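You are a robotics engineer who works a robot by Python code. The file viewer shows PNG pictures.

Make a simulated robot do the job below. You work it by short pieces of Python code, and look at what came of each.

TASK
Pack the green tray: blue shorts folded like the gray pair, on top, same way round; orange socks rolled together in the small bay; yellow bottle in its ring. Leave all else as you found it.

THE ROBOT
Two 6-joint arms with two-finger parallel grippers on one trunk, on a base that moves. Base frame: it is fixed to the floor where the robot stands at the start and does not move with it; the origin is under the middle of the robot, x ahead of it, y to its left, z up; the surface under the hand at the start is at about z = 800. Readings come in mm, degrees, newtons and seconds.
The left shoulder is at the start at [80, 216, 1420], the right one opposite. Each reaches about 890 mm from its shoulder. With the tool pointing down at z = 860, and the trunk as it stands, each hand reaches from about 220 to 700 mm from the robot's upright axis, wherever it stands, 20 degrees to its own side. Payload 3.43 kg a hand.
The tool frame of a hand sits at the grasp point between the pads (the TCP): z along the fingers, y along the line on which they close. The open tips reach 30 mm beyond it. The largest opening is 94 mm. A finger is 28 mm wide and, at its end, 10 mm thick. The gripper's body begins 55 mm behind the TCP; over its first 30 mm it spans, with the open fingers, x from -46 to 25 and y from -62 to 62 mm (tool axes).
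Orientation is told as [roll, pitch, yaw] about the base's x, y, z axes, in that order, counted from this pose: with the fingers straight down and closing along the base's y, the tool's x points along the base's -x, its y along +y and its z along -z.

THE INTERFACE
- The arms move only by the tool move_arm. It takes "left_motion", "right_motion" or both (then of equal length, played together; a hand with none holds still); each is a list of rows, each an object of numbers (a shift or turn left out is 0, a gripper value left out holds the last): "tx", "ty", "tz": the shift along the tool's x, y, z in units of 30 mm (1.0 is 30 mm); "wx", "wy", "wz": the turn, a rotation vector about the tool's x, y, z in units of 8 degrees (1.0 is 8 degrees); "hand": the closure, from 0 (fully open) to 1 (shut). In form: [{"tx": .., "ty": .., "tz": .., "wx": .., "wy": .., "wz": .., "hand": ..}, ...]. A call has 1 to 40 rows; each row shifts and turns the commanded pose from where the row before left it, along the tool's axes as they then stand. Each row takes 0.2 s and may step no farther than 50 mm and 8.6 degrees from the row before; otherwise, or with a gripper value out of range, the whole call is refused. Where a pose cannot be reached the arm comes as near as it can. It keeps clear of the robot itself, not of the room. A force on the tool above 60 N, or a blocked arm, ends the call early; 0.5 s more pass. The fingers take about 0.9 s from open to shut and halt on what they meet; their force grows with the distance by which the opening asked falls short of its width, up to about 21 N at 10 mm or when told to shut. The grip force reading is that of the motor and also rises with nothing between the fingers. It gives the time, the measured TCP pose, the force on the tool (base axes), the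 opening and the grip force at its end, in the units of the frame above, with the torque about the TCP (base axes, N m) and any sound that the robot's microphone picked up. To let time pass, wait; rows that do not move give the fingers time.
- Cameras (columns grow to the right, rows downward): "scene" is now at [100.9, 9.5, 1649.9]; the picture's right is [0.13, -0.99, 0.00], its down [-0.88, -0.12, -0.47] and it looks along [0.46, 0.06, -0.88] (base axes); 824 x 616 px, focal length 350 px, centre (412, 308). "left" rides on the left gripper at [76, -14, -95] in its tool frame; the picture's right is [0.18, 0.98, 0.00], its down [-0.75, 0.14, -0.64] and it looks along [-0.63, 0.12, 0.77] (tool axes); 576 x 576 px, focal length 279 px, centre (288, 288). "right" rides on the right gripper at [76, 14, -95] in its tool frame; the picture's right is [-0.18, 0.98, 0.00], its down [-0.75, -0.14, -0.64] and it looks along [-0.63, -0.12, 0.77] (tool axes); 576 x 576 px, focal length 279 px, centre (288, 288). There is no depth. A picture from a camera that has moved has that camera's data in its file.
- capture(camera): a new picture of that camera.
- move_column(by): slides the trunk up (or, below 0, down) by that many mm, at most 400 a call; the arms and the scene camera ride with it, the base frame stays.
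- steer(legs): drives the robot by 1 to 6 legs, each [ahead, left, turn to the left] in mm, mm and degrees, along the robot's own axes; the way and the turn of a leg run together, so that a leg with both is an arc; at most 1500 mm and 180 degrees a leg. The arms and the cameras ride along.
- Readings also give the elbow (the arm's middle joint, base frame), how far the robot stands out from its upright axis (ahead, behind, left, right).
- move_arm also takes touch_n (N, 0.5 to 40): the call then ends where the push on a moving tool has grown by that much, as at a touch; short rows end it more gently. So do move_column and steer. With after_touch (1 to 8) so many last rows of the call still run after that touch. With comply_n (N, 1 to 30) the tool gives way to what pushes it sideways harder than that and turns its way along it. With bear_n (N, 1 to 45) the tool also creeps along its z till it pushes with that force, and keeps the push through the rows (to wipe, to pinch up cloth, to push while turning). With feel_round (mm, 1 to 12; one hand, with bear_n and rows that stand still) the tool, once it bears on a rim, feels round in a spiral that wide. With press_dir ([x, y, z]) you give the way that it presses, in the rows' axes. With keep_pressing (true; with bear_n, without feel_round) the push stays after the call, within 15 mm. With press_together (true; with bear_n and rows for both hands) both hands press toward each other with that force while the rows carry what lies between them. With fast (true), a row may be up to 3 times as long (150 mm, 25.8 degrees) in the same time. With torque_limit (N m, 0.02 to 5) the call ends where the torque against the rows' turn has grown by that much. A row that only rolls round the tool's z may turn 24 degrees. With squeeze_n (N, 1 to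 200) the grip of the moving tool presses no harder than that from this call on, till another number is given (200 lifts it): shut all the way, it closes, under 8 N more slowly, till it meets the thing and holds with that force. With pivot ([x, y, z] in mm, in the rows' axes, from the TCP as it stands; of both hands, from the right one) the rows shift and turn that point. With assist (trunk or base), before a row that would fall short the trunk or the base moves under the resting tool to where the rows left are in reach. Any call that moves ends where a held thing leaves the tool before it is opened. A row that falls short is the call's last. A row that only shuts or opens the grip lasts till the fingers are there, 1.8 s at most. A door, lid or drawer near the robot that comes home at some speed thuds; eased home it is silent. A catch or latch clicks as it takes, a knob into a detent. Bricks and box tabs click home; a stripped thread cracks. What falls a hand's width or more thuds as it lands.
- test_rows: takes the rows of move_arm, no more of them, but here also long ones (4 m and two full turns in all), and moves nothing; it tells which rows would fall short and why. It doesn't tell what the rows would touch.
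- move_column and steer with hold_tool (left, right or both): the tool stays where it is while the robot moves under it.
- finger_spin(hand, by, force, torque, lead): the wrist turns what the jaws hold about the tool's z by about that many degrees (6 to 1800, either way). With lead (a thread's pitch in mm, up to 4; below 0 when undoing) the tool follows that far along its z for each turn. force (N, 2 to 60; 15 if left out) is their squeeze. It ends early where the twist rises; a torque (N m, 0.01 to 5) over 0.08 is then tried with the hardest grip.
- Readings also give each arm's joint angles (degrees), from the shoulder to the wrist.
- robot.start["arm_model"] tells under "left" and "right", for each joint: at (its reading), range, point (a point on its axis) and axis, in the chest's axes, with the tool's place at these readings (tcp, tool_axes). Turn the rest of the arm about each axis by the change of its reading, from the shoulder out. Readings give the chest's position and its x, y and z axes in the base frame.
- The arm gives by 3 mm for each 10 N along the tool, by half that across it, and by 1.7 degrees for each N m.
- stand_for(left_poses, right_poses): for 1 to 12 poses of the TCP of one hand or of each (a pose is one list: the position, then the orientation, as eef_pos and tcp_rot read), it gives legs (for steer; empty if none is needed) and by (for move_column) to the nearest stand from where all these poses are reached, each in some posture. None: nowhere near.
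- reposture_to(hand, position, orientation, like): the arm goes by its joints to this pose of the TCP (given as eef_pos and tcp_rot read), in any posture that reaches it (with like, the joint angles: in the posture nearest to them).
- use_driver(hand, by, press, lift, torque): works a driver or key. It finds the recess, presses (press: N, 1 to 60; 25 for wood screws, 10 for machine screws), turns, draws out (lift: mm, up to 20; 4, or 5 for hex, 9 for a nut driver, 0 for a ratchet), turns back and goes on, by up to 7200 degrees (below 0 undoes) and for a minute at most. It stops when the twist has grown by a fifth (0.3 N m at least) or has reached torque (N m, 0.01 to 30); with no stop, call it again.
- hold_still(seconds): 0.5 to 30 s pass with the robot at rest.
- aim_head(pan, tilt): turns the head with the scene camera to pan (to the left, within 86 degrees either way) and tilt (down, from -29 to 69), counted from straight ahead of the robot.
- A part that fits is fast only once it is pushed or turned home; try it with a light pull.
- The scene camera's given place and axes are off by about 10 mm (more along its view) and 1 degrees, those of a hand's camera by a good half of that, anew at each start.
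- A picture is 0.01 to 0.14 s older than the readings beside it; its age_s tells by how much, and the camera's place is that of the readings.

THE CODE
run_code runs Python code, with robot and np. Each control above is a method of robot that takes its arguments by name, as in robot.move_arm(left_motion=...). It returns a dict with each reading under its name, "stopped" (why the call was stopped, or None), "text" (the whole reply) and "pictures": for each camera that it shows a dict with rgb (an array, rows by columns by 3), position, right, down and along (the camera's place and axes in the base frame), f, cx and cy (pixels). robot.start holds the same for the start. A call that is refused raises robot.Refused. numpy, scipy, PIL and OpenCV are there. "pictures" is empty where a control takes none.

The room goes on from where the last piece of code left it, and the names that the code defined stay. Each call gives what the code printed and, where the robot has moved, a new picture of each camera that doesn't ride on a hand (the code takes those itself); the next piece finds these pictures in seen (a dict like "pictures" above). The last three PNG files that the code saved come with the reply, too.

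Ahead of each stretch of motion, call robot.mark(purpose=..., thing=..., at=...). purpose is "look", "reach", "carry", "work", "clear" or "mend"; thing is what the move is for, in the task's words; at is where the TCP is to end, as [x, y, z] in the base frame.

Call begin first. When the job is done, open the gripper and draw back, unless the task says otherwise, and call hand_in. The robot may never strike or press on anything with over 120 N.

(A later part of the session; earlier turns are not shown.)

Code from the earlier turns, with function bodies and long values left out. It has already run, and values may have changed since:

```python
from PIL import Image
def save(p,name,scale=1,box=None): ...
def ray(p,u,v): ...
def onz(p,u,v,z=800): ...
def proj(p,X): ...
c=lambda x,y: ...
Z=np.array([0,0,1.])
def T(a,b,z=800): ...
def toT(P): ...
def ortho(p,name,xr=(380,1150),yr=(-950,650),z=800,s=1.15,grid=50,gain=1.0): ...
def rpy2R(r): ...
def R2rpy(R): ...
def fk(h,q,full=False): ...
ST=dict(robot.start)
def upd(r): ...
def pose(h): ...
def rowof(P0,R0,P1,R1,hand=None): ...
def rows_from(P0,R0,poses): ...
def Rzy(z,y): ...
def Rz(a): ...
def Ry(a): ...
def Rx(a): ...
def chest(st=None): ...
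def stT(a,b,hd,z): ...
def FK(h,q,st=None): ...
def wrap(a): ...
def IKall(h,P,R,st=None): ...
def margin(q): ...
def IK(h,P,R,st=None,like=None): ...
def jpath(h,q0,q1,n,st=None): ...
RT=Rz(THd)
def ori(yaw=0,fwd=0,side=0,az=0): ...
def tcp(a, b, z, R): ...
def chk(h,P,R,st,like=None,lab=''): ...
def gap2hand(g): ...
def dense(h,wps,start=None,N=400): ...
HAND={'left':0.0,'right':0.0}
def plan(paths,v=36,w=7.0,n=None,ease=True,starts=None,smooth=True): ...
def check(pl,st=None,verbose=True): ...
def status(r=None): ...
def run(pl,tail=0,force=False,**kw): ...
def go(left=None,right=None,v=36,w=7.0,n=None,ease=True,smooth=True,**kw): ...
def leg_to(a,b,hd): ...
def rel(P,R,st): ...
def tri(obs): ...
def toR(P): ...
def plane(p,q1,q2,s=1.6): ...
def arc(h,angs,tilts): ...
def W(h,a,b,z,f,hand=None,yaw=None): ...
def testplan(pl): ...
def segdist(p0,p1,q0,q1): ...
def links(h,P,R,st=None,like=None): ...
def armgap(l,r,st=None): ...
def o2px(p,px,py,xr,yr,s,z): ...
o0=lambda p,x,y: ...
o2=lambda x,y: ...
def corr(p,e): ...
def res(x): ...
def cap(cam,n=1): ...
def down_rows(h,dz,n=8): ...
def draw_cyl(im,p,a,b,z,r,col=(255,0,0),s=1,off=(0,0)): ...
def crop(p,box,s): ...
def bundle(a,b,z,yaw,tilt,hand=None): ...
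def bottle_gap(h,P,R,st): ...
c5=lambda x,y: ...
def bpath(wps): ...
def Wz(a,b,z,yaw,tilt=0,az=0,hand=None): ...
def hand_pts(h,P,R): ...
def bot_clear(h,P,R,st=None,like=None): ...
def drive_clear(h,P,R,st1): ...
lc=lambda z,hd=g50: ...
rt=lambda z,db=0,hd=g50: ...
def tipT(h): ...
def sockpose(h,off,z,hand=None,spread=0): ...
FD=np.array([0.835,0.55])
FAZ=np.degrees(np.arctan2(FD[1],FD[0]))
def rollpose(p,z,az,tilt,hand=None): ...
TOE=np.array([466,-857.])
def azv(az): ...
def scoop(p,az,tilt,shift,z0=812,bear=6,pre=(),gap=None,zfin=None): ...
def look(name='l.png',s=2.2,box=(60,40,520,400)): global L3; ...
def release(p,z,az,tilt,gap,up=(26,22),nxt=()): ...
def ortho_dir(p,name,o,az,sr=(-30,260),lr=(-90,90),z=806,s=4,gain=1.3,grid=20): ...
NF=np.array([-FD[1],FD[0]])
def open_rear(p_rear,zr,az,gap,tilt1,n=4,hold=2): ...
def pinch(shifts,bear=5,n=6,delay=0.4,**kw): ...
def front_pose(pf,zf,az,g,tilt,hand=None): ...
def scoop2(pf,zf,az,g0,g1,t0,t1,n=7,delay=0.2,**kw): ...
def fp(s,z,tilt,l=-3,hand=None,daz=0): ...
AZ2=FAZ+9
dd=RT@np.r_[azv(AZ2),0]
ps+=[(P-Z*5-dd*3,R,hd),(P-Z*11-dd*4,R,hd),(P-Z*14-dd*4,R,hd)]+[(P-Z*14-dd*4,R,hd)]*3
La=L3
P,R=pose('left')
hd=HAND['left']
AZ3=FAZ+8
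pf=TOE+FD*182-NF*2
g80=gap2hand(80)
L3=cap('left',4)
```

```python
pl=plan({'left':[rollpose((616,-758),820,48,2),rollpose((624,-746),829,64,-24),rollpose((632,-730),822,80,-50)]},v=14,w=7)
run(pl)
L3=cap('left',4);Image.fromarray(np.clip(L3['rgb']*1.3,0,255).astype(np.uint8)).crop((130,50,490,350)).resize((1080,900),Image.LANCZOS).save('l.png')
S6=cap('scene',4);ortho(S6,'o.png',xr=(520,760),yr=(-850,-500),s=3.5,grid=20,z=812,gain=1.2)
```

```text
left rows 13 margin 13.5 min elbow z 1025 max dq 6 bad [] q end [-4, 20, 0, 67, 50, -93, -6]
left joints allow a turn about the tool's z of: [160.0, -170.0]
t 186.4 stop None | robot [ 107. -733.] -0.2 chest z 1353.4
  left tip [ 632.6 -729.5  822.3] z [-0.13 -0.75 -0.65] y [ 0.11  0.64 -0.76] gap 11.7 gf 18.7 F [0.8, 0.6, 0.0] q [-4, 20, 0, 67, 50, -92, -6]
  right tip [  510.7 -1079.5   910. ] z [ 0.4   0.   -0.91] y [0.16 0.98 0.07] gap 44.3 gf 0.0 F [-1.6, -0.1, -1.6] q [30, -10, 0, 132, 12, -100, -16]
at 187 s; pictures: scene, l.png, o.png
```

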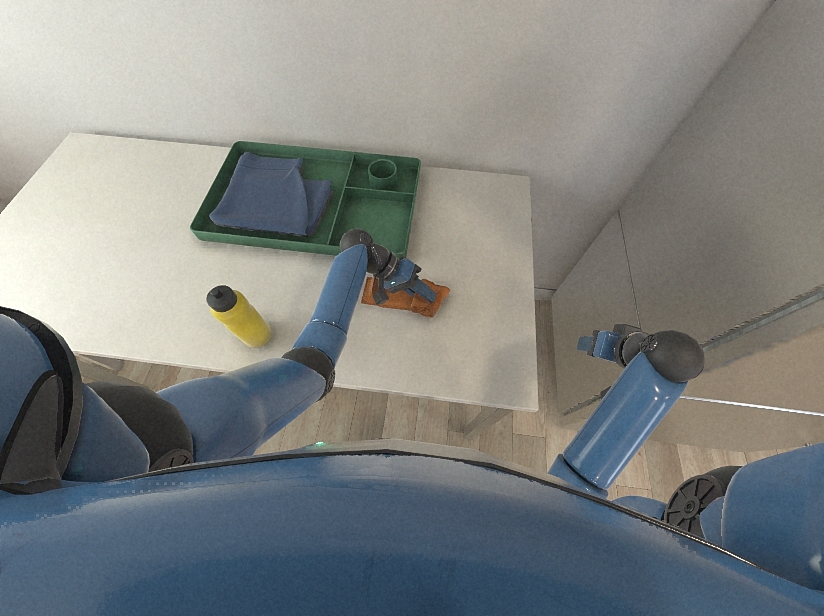

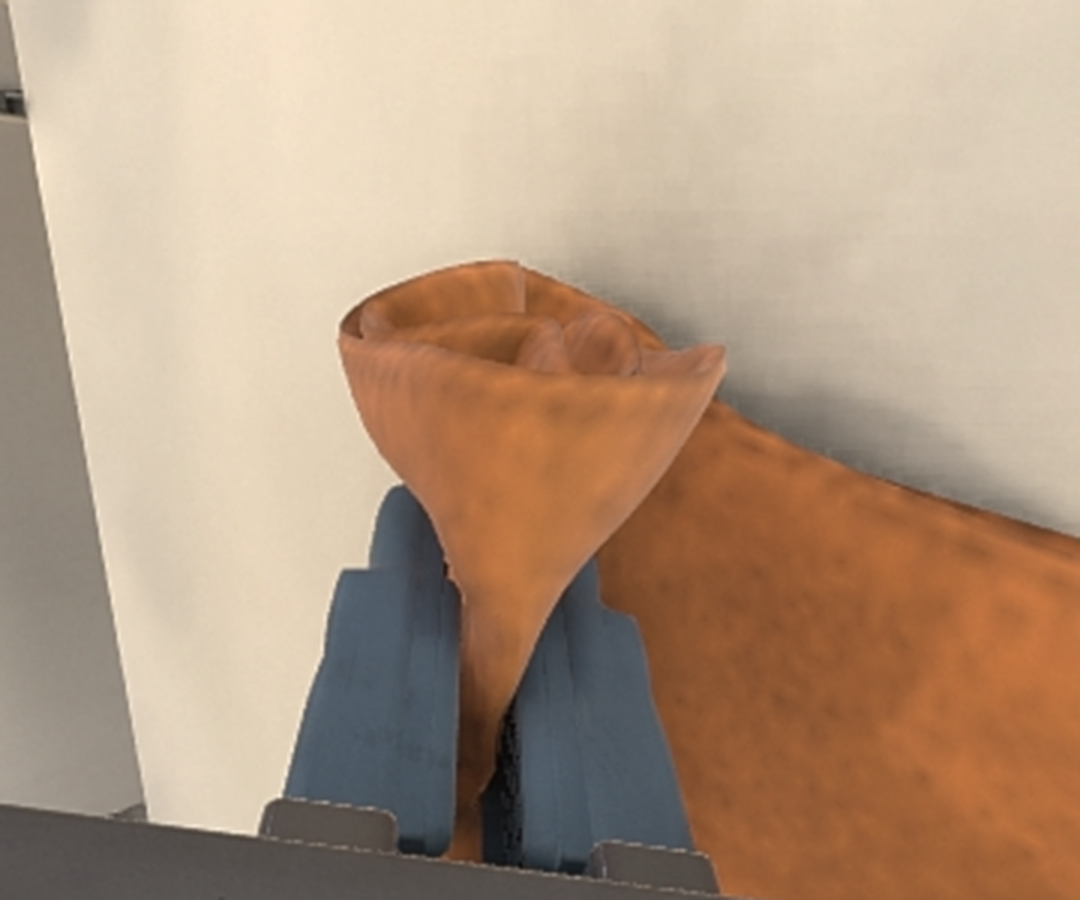

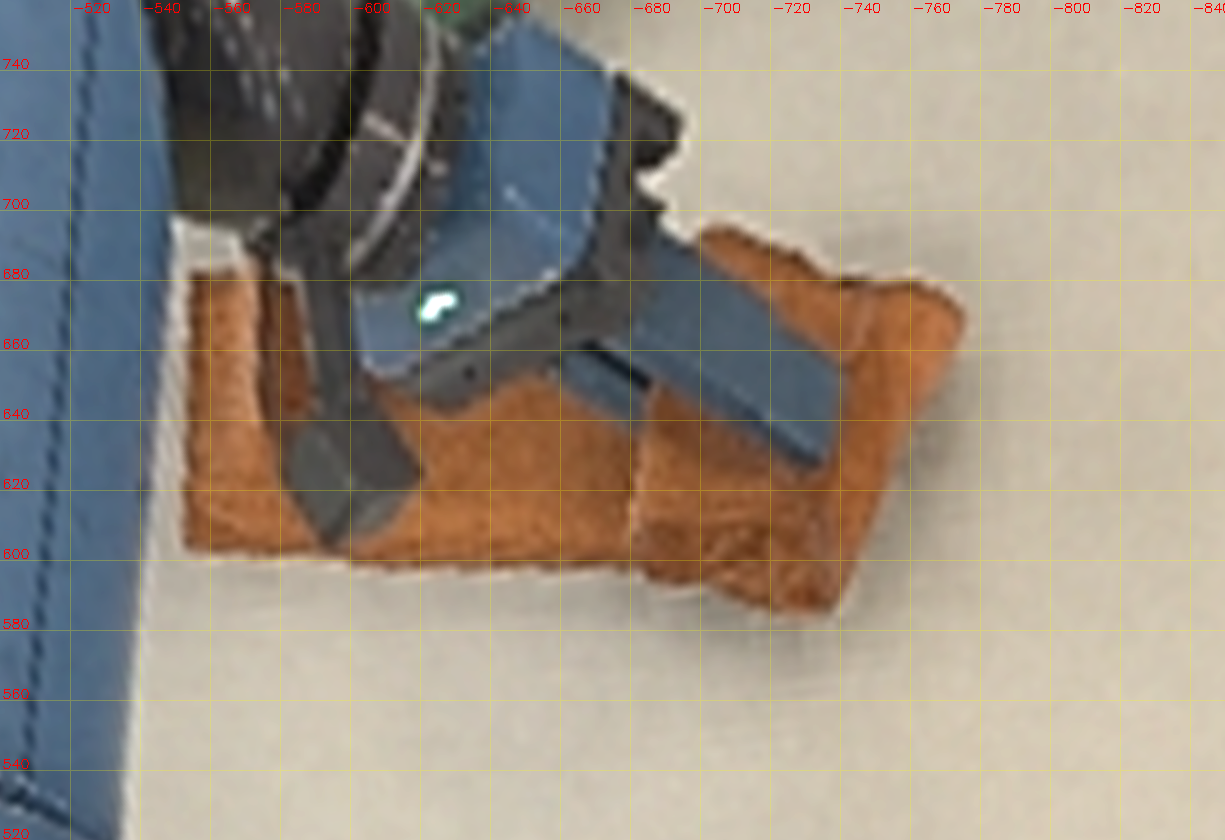

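```python
status()
import inspect
S=cap('scene'); L=cap('left')
save(S,'s.png',1.5); save(L,'l.png',1.5)
ortho(S,'o.png',(450,850),(-900,-400),815,2.2)
```

```text
t 186.4 stop None | robot [ 107. -733.] -0.2 chest z 1353.4
  left tip [ 632.6 -729.5  822.3] z [-0.13 -0.75 -0.65] y [ 0.11  0.64 -0.76] gap 11.7 gf 18.7 F [0.8, 0.6, 0.0] q [-4, 20, 0, 67, 50, -92, -6]
  right tip [  510.7 -1079.5   910. ] z [ 0.4   0.   -0.91] y [0.16 0.98 0.07] gap 44.3 gf 0.0 F [-1.6, -0.1, -1.6] q [30, -10, 0, 132, 12, -100, -16]
at 187 s; pictures: s.png, l.png, o.png
```

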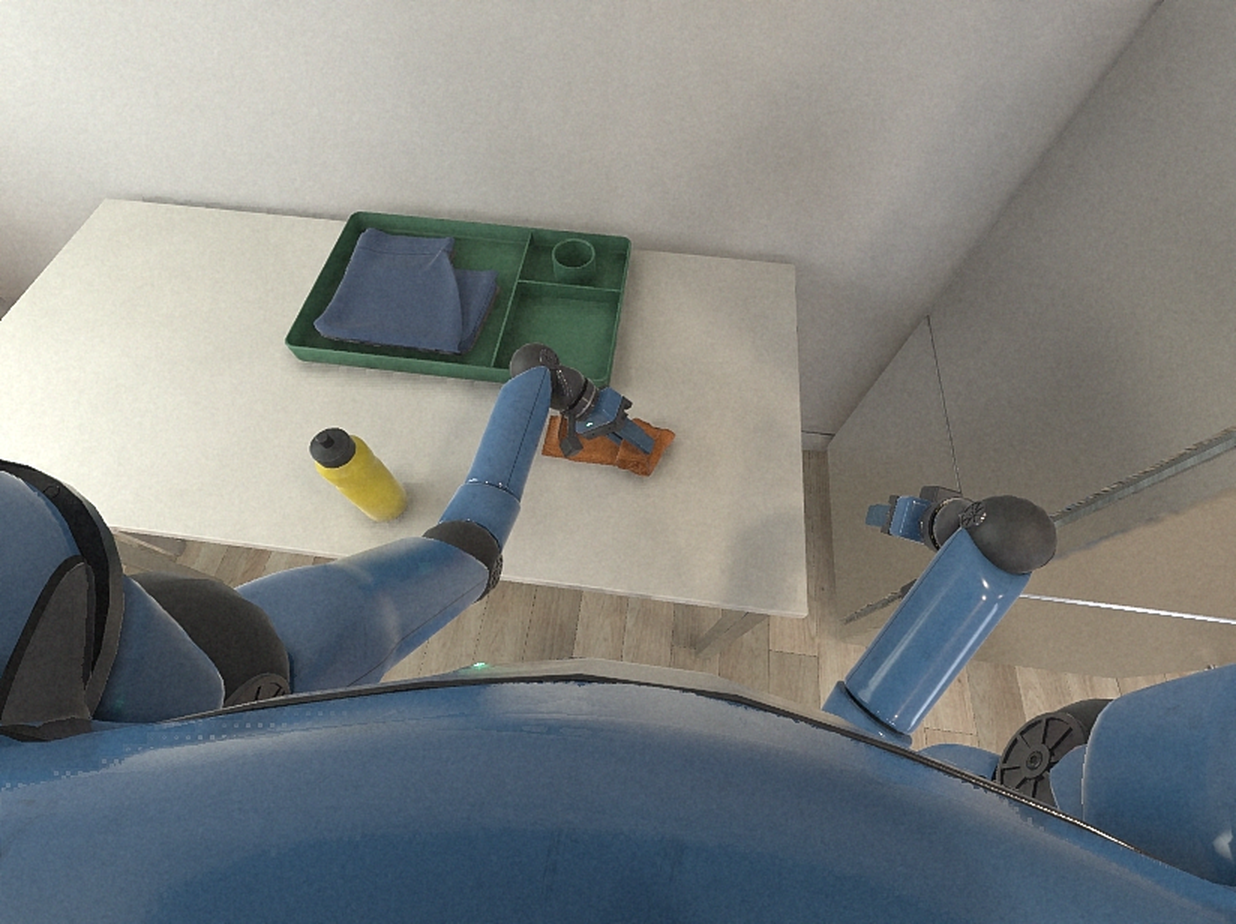

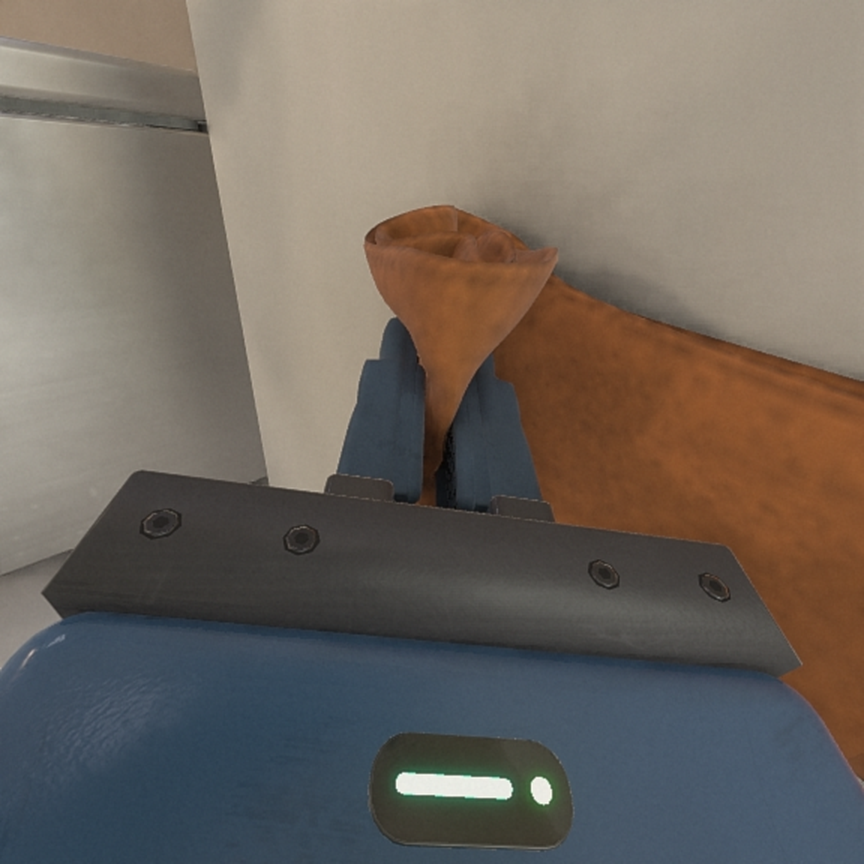

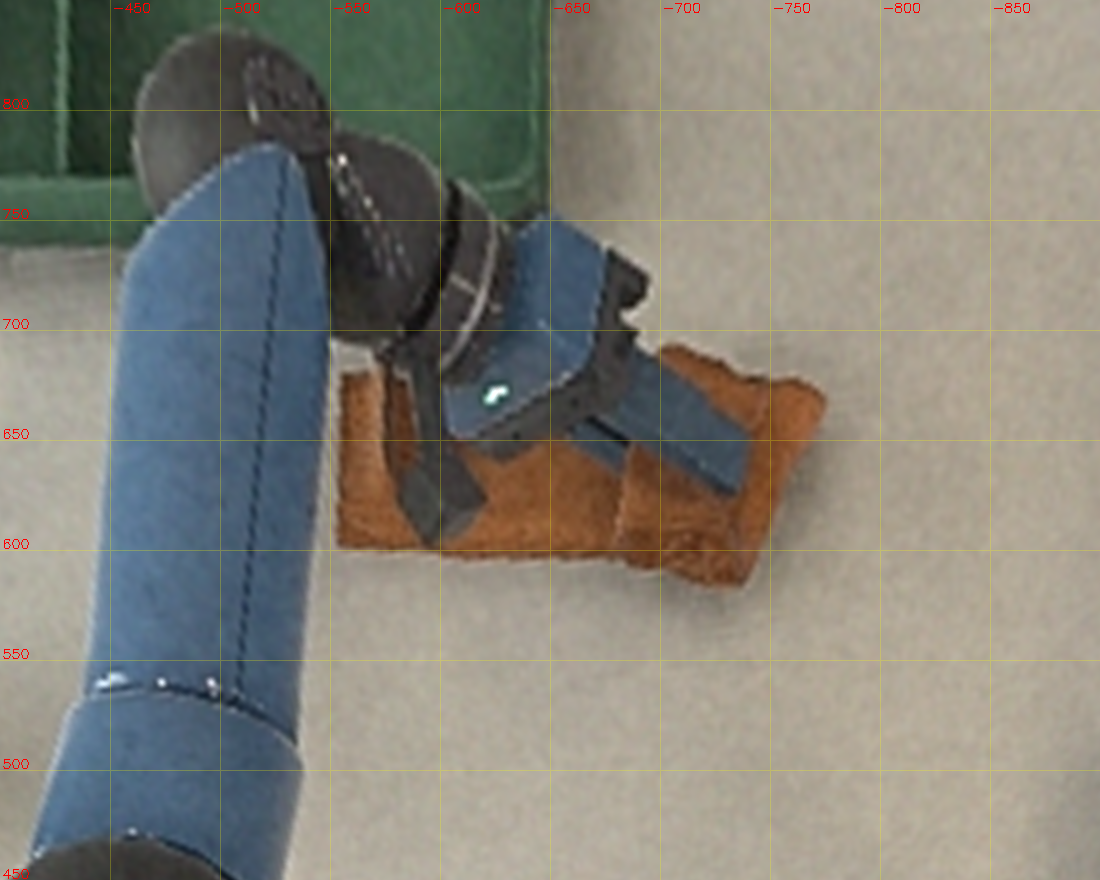

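```python
save(L,'l.png',5,(220,120,420,280))
print(toT(L['position']), RT.T@np.array(L['along']))
```

```text
[ 575.12094309 -629.53348672  914.87049326] [ 0.53615293 -0.61258935 -0.58067626]
at 187 s; pictures: l.png
```

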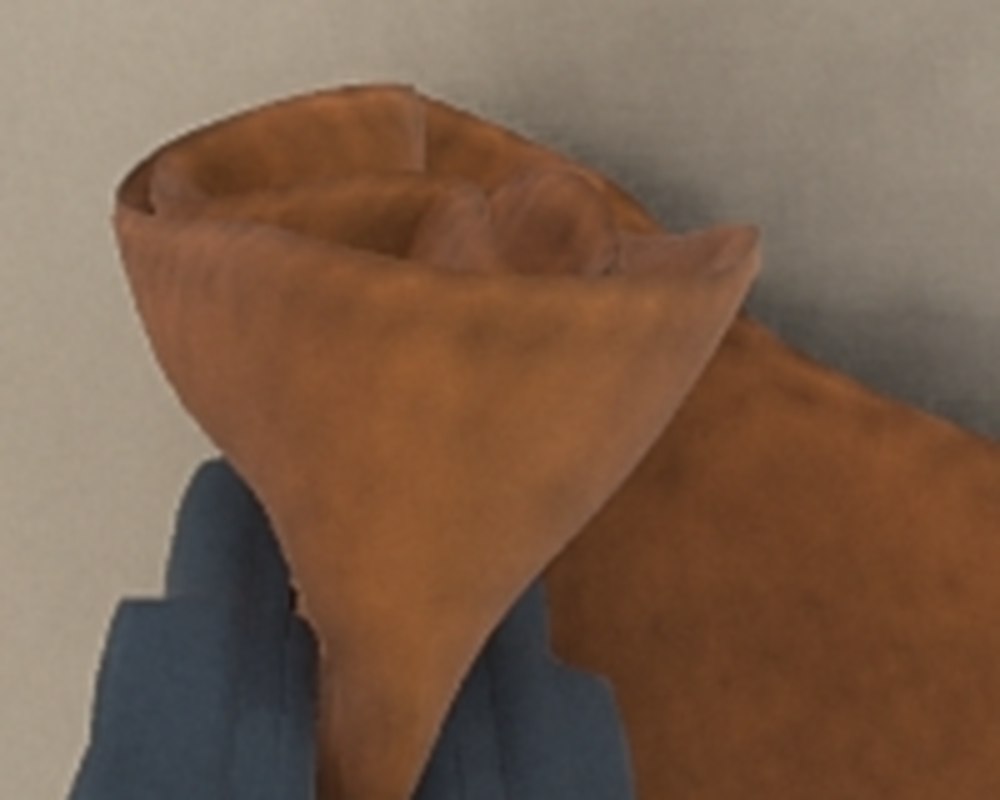

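```python
robot.mark(purpose='work',thing='orange socks',at=[float(x) for x in tcp(636,-700,822,ori(0))])
def open_path(pr0,pr1,z0,z1,az0,az1,gap,tilt1,n=6):
    P0,R0=pose('left'); g0=ST['left_finger_gap']; d0=azv(az0)
    zz=RT.T@R0[:,2]; t0=np.degrees(np.arcsin(zz[:2]@d0)); ps=[]
    for i in range(n+1):
        u=i/n; g=g0+(gap-g0)*u; tl=t0+(tilt1-t0)*u; az=az0+(az1-az0)*u; d=azv(az)
        pr=pr0+(pr1-pr0)*u; zr=z0+(z1-z0)*min(1,u*2)
        w=rollpose(pr+d*g/2*np.cos(np.radians(tl)),zr+g/2*np.sin(np.radians(tl)),az,tl)
        ps.append((w[0],w[1],gap2hand(g0+(gap-g0)*min(1,(i+1)/n))))
        print(i,round(g),round(tl),'front pad z',round(zr+g*np.sin(np.radians(tl)),1),'outer',round(zr+(g+10)*np.sin(np.radians(tl)),1))
    return ps
pr=np.array([632.6,-729.5])-azv(80)*5.85*np.cos(np.radians(50))
ps=open_path(pr,pr+np.array([3,6.]),826.5,833,80,84,66,0,7)
print(check({'left':ps}))
```

```text
0 12 -50 front pad z 817.6 outer 809.9
1 19 -43 front pad z 815.2 outer 808.4
2 27 -36 front pad z 814.4 outer 808.6
3 35 -28 front pad z 815.4 outer 810.6
4 43 -21 front pad z 817.4 outer 813.8
5 50 -14 front pad z 820.6 outer 818.1
6 58 -7 front pad z 825.8 outer 824.5
7 66 0 front pad z 833.0 outer 833.0
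left rows 8 margin 11.4 min elbow z 1022 max dq 7 bad [] q end [-21, 21, 0, 82, 0, -104, 15]
True
at 187 s; pictures: none, as the robot has not moved
```

```python
r=run({'left':ps},tail=1)
look('l.png',2.2)
S=cap('scene'); ortho(S,'o.png',(520,760),(-840,-500),815,3)
```

```text
left rows 8 margin 11.4 min elbow z 1022 max dq 7 bad [] q end [-21, 21, 0, 82, 0, -104, 15]
left joints allow a turn about the tool's z of: [180.0, -150.0]
t 189.4 stop None | robot [ 107. -733.] -0.2 chest z 1353.4
  left tip [ 638.4 -695.   833.1] z [ 0.  0. -1.] y [0.11 0.99 0.  ] gap 66.4 gf 0.0 F [0.6, -0.7, 1.1] q [-21, 21, 0, 82, 0, -104, 16]
  right tip [  510.7 -1079.5   910. ] z [ 0.4   0.   -0.91] y [0.16 0.98 0.07] gap 44.3 gf 0.1 F [-1.3, 0.1, -1.4] q [30, -10, 0, 132, 12, -100, -16]
at 189 s; pictures: scene, l.png, o.png
```

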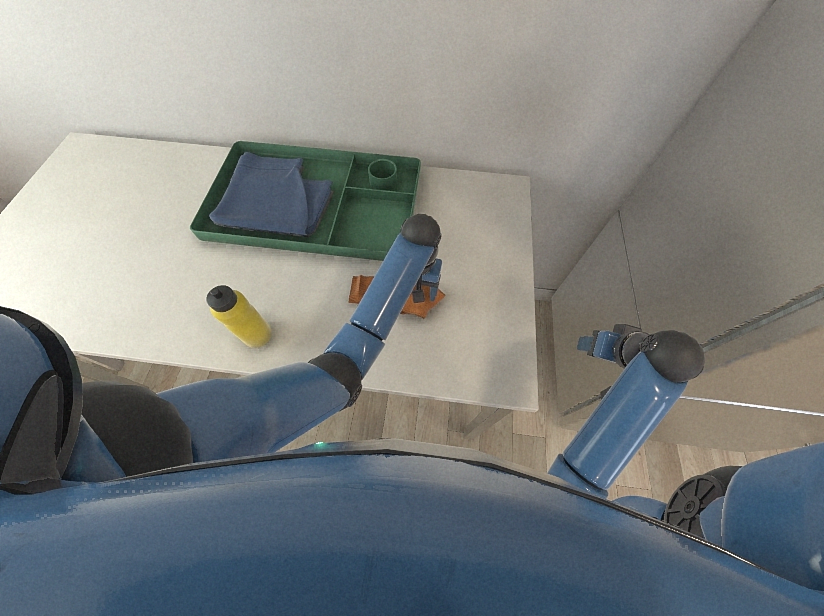

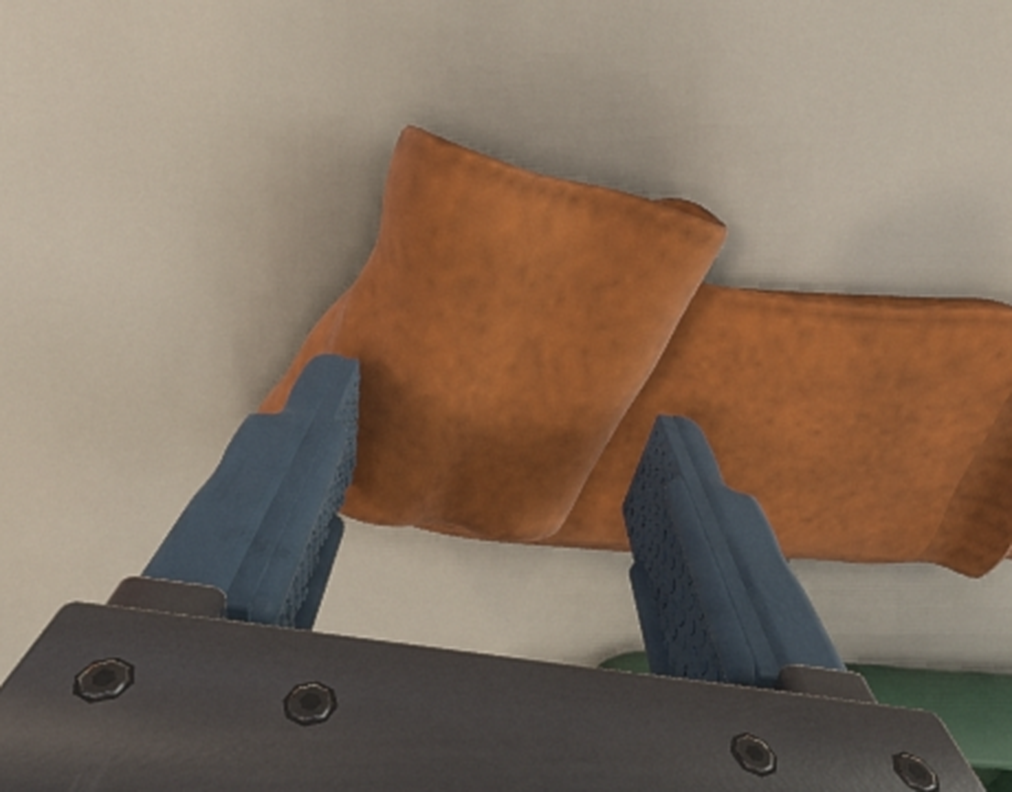

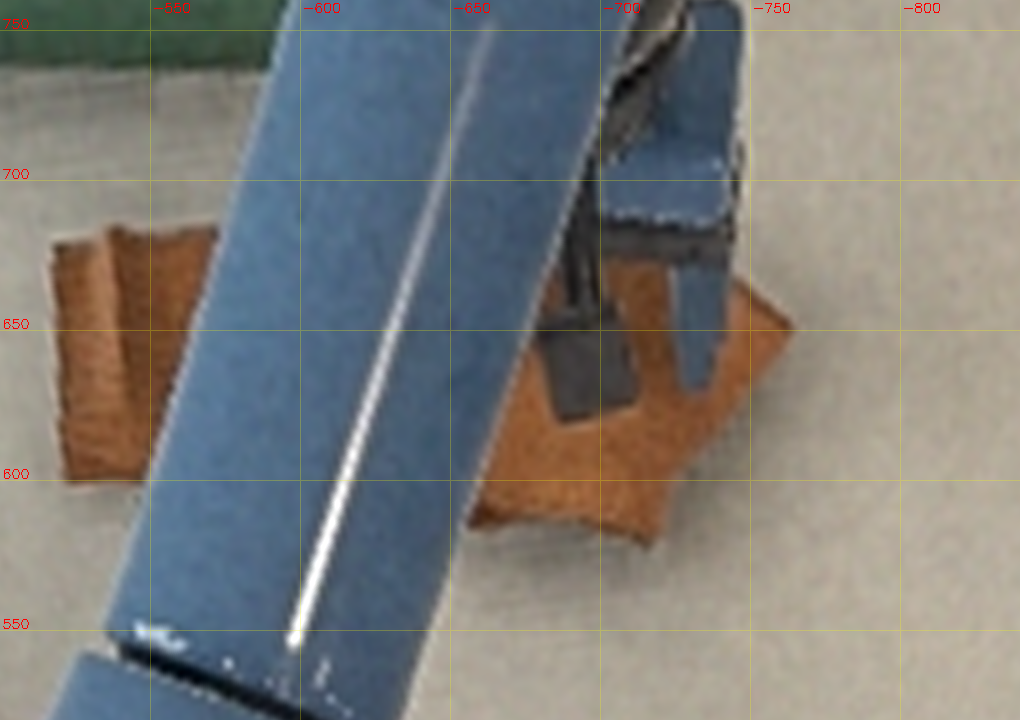

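```python
ortho(L3,'o1.png',(560,720),(-800,-540),825,4,20)
ortho(L3,'o2.png',(560,720),(-800,-540),808,4,20)
def lp(x,y,s=2.2,box=(60,40)): return (box[0]+x/s,box[1]+y/s)
# triangulate corners with the scene camera
def sp(a,b,z=815): return tuple(proj(S,T(a,b,z)))
for nm,l_,s_ in (('near rear',(408,127),(578,-717)),('near front',(725,228),(585,-655))):
    X=tri([(L3,*lp(*l_)),(S,*sp(*s_))]); print(nm,X if not isinstance(X,np.ndarray) else toT(X))
```

```text
near rear (array([ 753.92747633, -532.33576774,  812.29504042]), [1.2, 1.2])
near front (array([ 747.01163422, -465.18621507,  807.89828123]), [3.8, 3.8])
at 189 s; pictures: o1.png, o2.png
```

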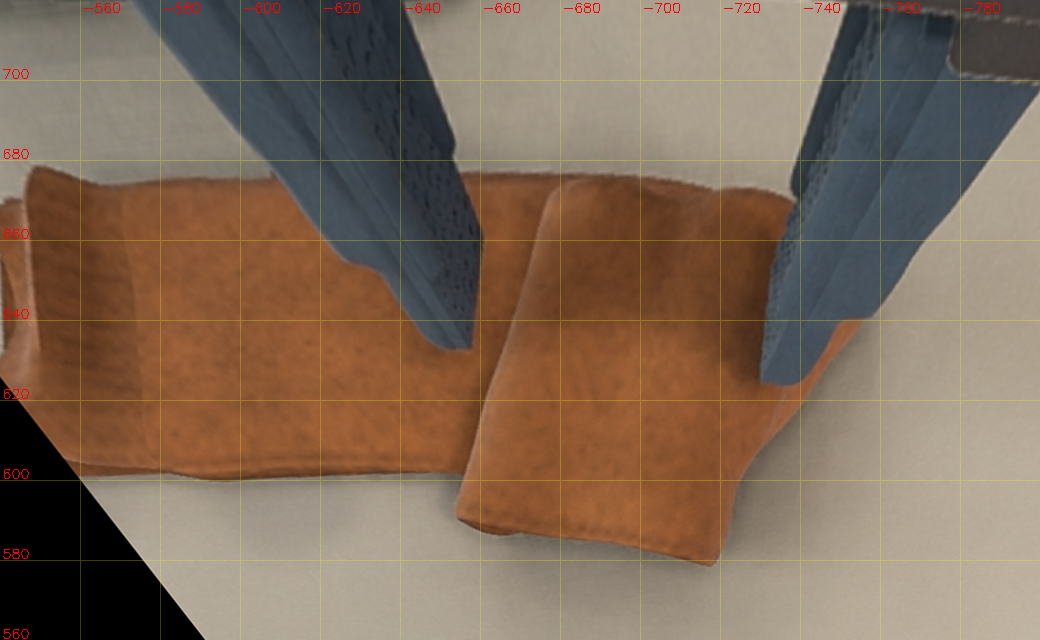

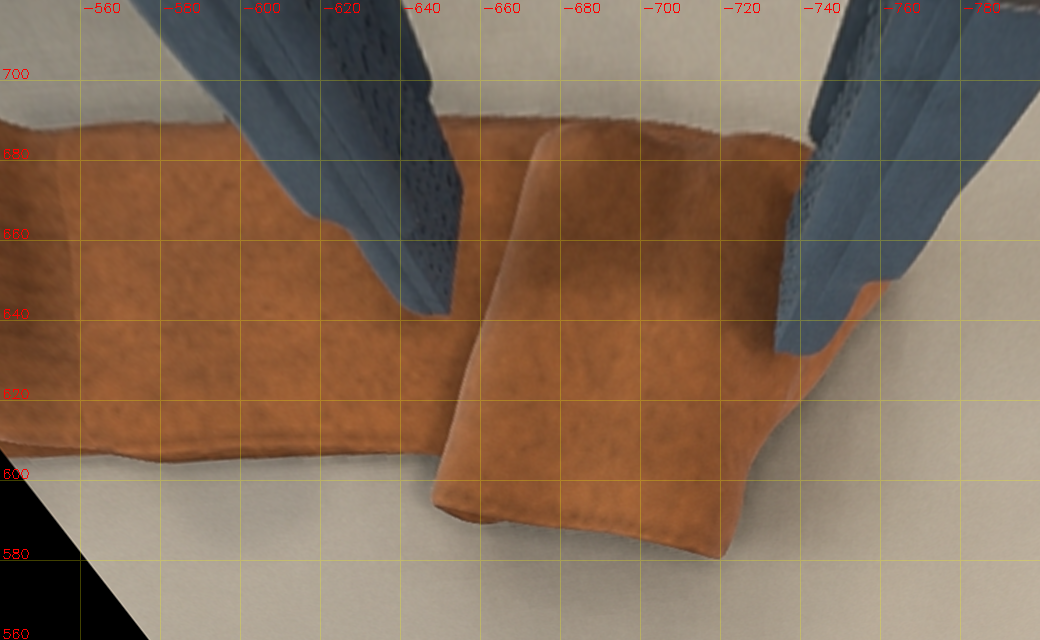

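```python
import linecache
AZ4=78; pf=np.array([636.,-663.]); g=92; gh=gap2hand(g)
robot.mark(purpose='work',thing='orange socks',at=rollpose((640,-640),826,84,-35)[0].tolist())
run(plan({'left':[front_pose(pf+np.array([2,1.]),841,AZ4+3,78,1,gap2hand(84)),front_pose(pf,838,AZ4,g,3,gh),front_pose(pf,809,AZ4,g,3.5,gh)]},v=14))
look('l1.png',2.0)
```

```text
left rows 6 margin 9.6 min elbow z 1027 max dq 2 bad [] q end [-25, 20, 0, 79, -3, -100, 13]
left joints allow a turn about the tool's z of: [180.0, -160.0]
t 191.0 stop None | robot [ 107. -733.] -0.2 chest z 1353.4
  left tip [ 626.4 -707.8  805.3] z [ 0.01  0.06 -1.  ] y [0.21 0.98 0.06] gap 92.4 gf 0.1 F [-0.6, -1.1, 2.2] q [-25, 20, 0, 79, -3, -100, 12]
  right tip [  510.7 -1079.6   910. ] z [ 0.41  0.   -0.91] y [0.16 0.98 0.07] gap 44.3 gf 0.0 F [-1.3, 0.0, -1.4] q [30, -10, 0, 132, 12, -100, -16]
at 191 s; pictures: scene, l1.png
```

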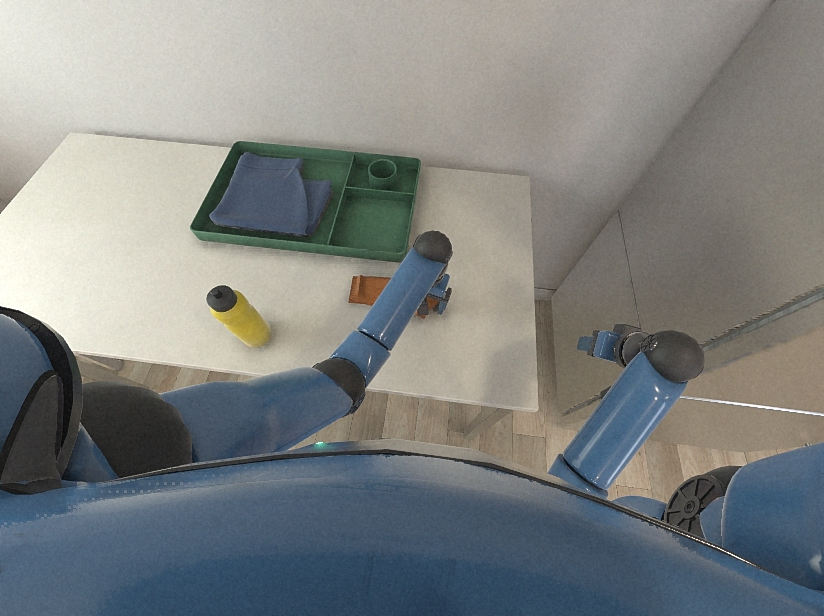

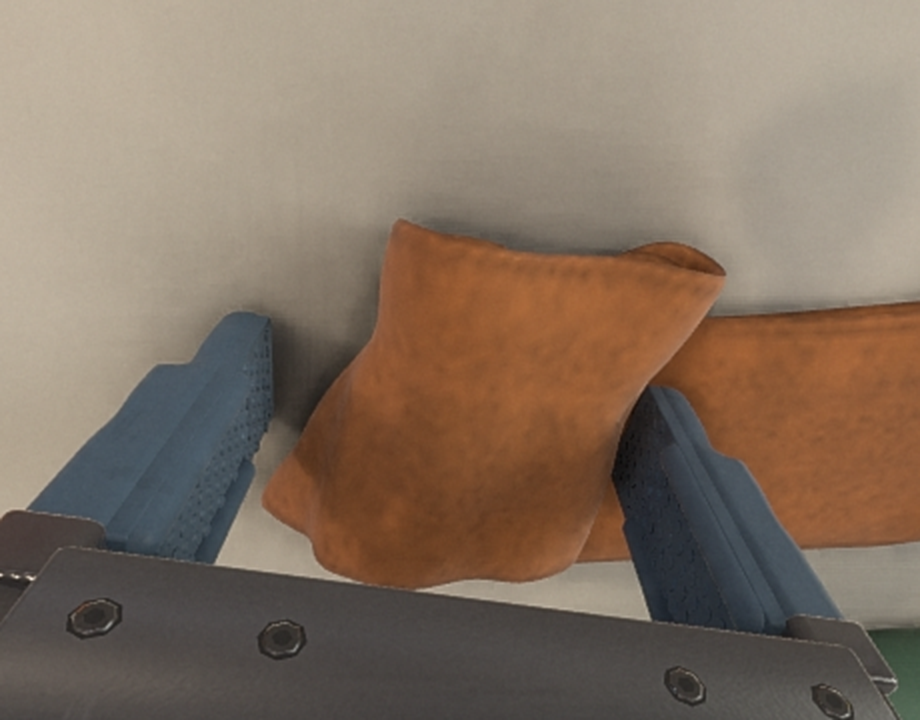

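```python
scoop2(pf,806.5,AZ4,92,18,3,16,n=10)
L3=cap('left',4);Image.fromarray(np.clip(L3['rgb']*1.3,0,255).astype(np.uint8)).crop((130,50,490,350)).resize((1080,900),Image.LANCZOS).save('l.png')
S6=cap('scene',4);ortho(S6,'o.png',xr=(520,760),yr=(-800,-480),s=3.5,grid=20,z=812,gain=1.2)
```

```text
left rows 13 margin 14.3 min elbow z 1026 max dq 2 bad [] q end [-26, 21, 0, 76, -16, -101, 12]
left joints allow a turn about the tool's z of: [180.0, -160.0]
t 194.4 stop None | robot [ 107. -733.] -0.2 chest z 1353.4
  left tip [ 633.2 -671.4  805.4] z [ 0.06  0.27 -0.96] y [0.2  0.94 0.28] gap 16.1 gf 20.6 F [-1.3, -0.1, 4.3] q [-26, 21, 0, 76, -16, -101, 12]
  right tip [  510.5 -1079.6   910.1] z [ 0.41  0.   -0.91] y [0.16 0.98 0.07] gap 44.3 gf 0.1 F [-1.2, 0.3, -1.3] q [30, -10, 0, 132, 12, -100, -16]
at 195 s; pictures: scene, l.png, o.png
```

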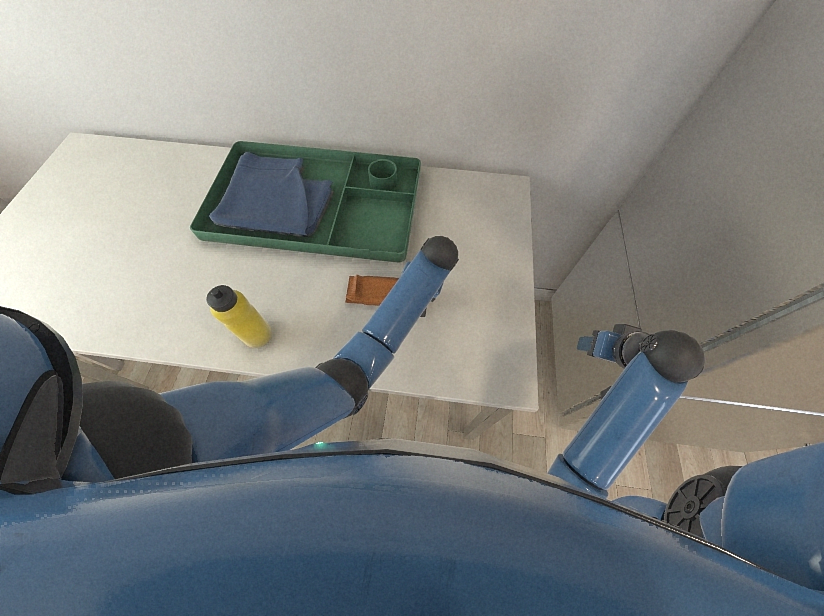

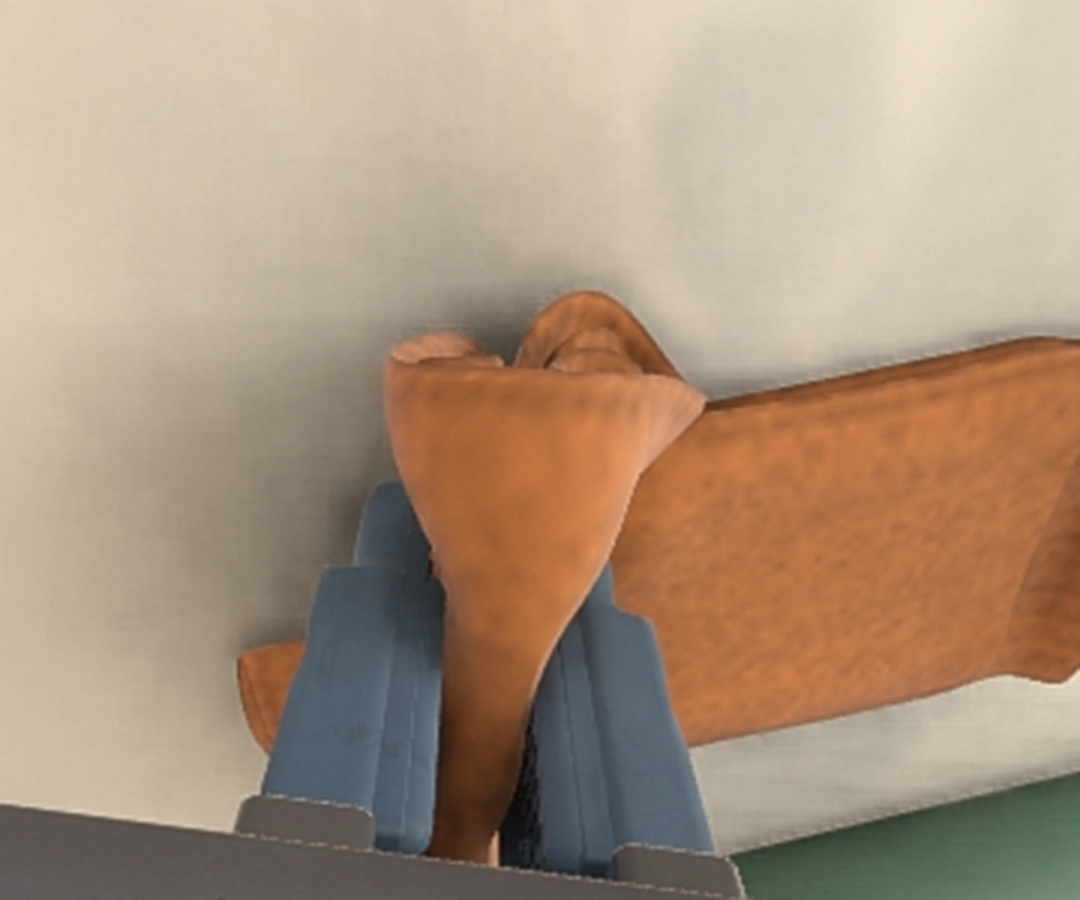

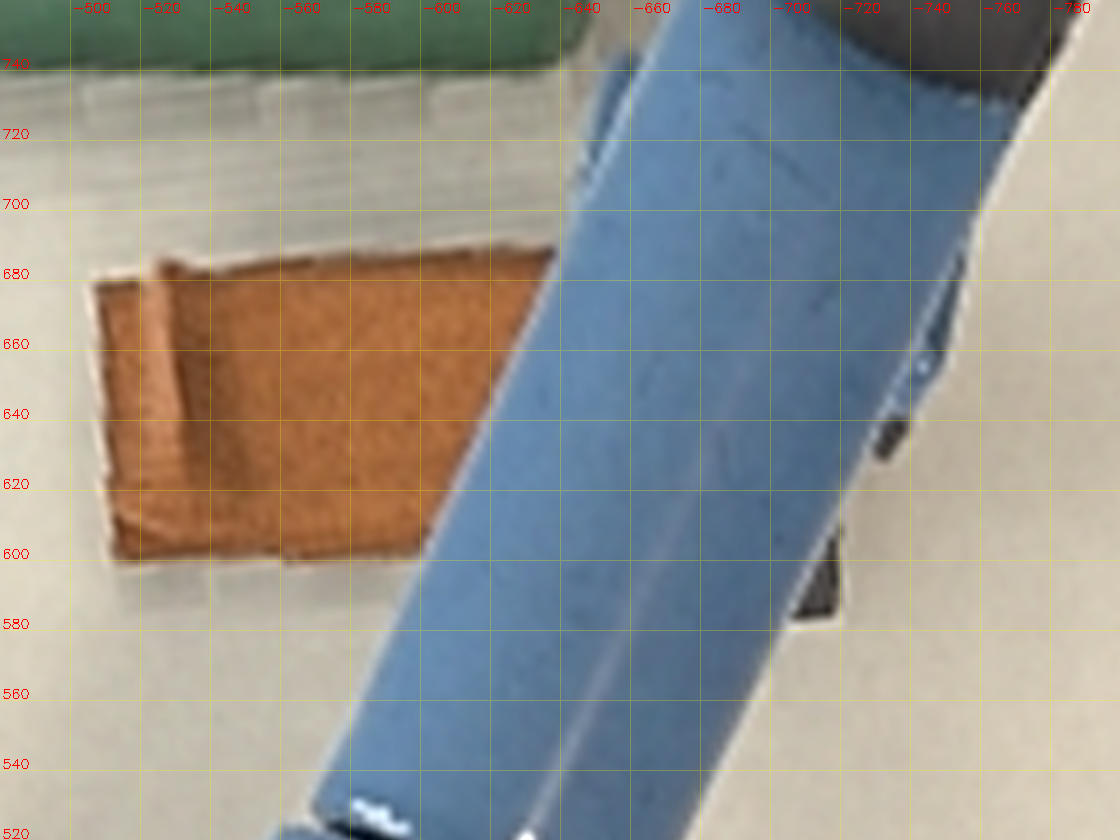

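```python
wps=[rollpose((635,-668),821,80,1),rollpose((639,-658),832,85,-27),rollpose((643,-644),825,90,-56)]
pl=plan({'left':wps},v=14,w=7)
print(check(pl),[bot_clear('left',P,R) for P,R,_ in pl['left']])
for w_ in (rollpose((643,-600),825,90,-56),rollpose((643,-570),825,90,-56)):
    print(bot_clear('left',w_[0],w_[1]), chk('left',w_[0],w_[1]))
```

```text
left rows 12 margin 12.3 min elbow z 1017 max dq 7 bad [] q end [9, 18, 0, 67, 55, -94, -9]
True [221, 213, 204, 195, 180, 163, 145, 127, 109, 92, 80, 74]
Traceback (most recent call last):
  File "code77", line 5, in <module>
    print(bot_clear('left',w_[0],w_[1]), chk('left',w_[0],w_[1]))
                                         ~~~^^^^^^^^^^^^^^^^^^^^
TypeError: chk() missing 1 required positional argument: 'st'
at 195 s; pictures: none, as the robot has not moved
```

```python
robot.mark(purpose='work',thing='orange socks',at=wps[-1][0].tolist())
run(pl)
L3=cap('left',4);Image.fromarray(np.clip(L3['rgb']*1.3,0,255).astype(np.uint8)).crop((130,50,490,350)).resize((1080,900),Image.LANCZOS).save('l.png')
S6=cap('scene',4);ortho(S6,'o.png',xr=(520,760),yr=(-780,-460),s=3.5,grid=20,z=812,gain=1.2)
```

```text
left rows 12 margin 12.3 min elbow z 1017 max dq 7 bad [] q end [9, 18, 0, 67, 55, -94, -9]
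left joints allow a turn about the tool's z of: [160.0, -180.0]
t 197.7 stop None | robot [ 107. -733.] -0.2 chest z 1353.4
  left tip [ 643.7 -643.5  824.5] z [ 0.   -0.83 -0.56] y [ 0.01  0.56 -0.83] gap 15.1 gf 18.4 F [-0.6, -1.4, 1.0] q [9, 18, 0, 68, 55, -94, -9]
  right tip [  510.6 -1079.5   910. ] z [ 0.4   0.   -0.91] y [0.16 0.98 0.07] gap 44.3 gf 0.0 F [-1.0, 0.4, -1.3] q [30, -10, 0, 132, 12, -100, -16]
at 202 s; pictures: scene, l.png, o.png
```

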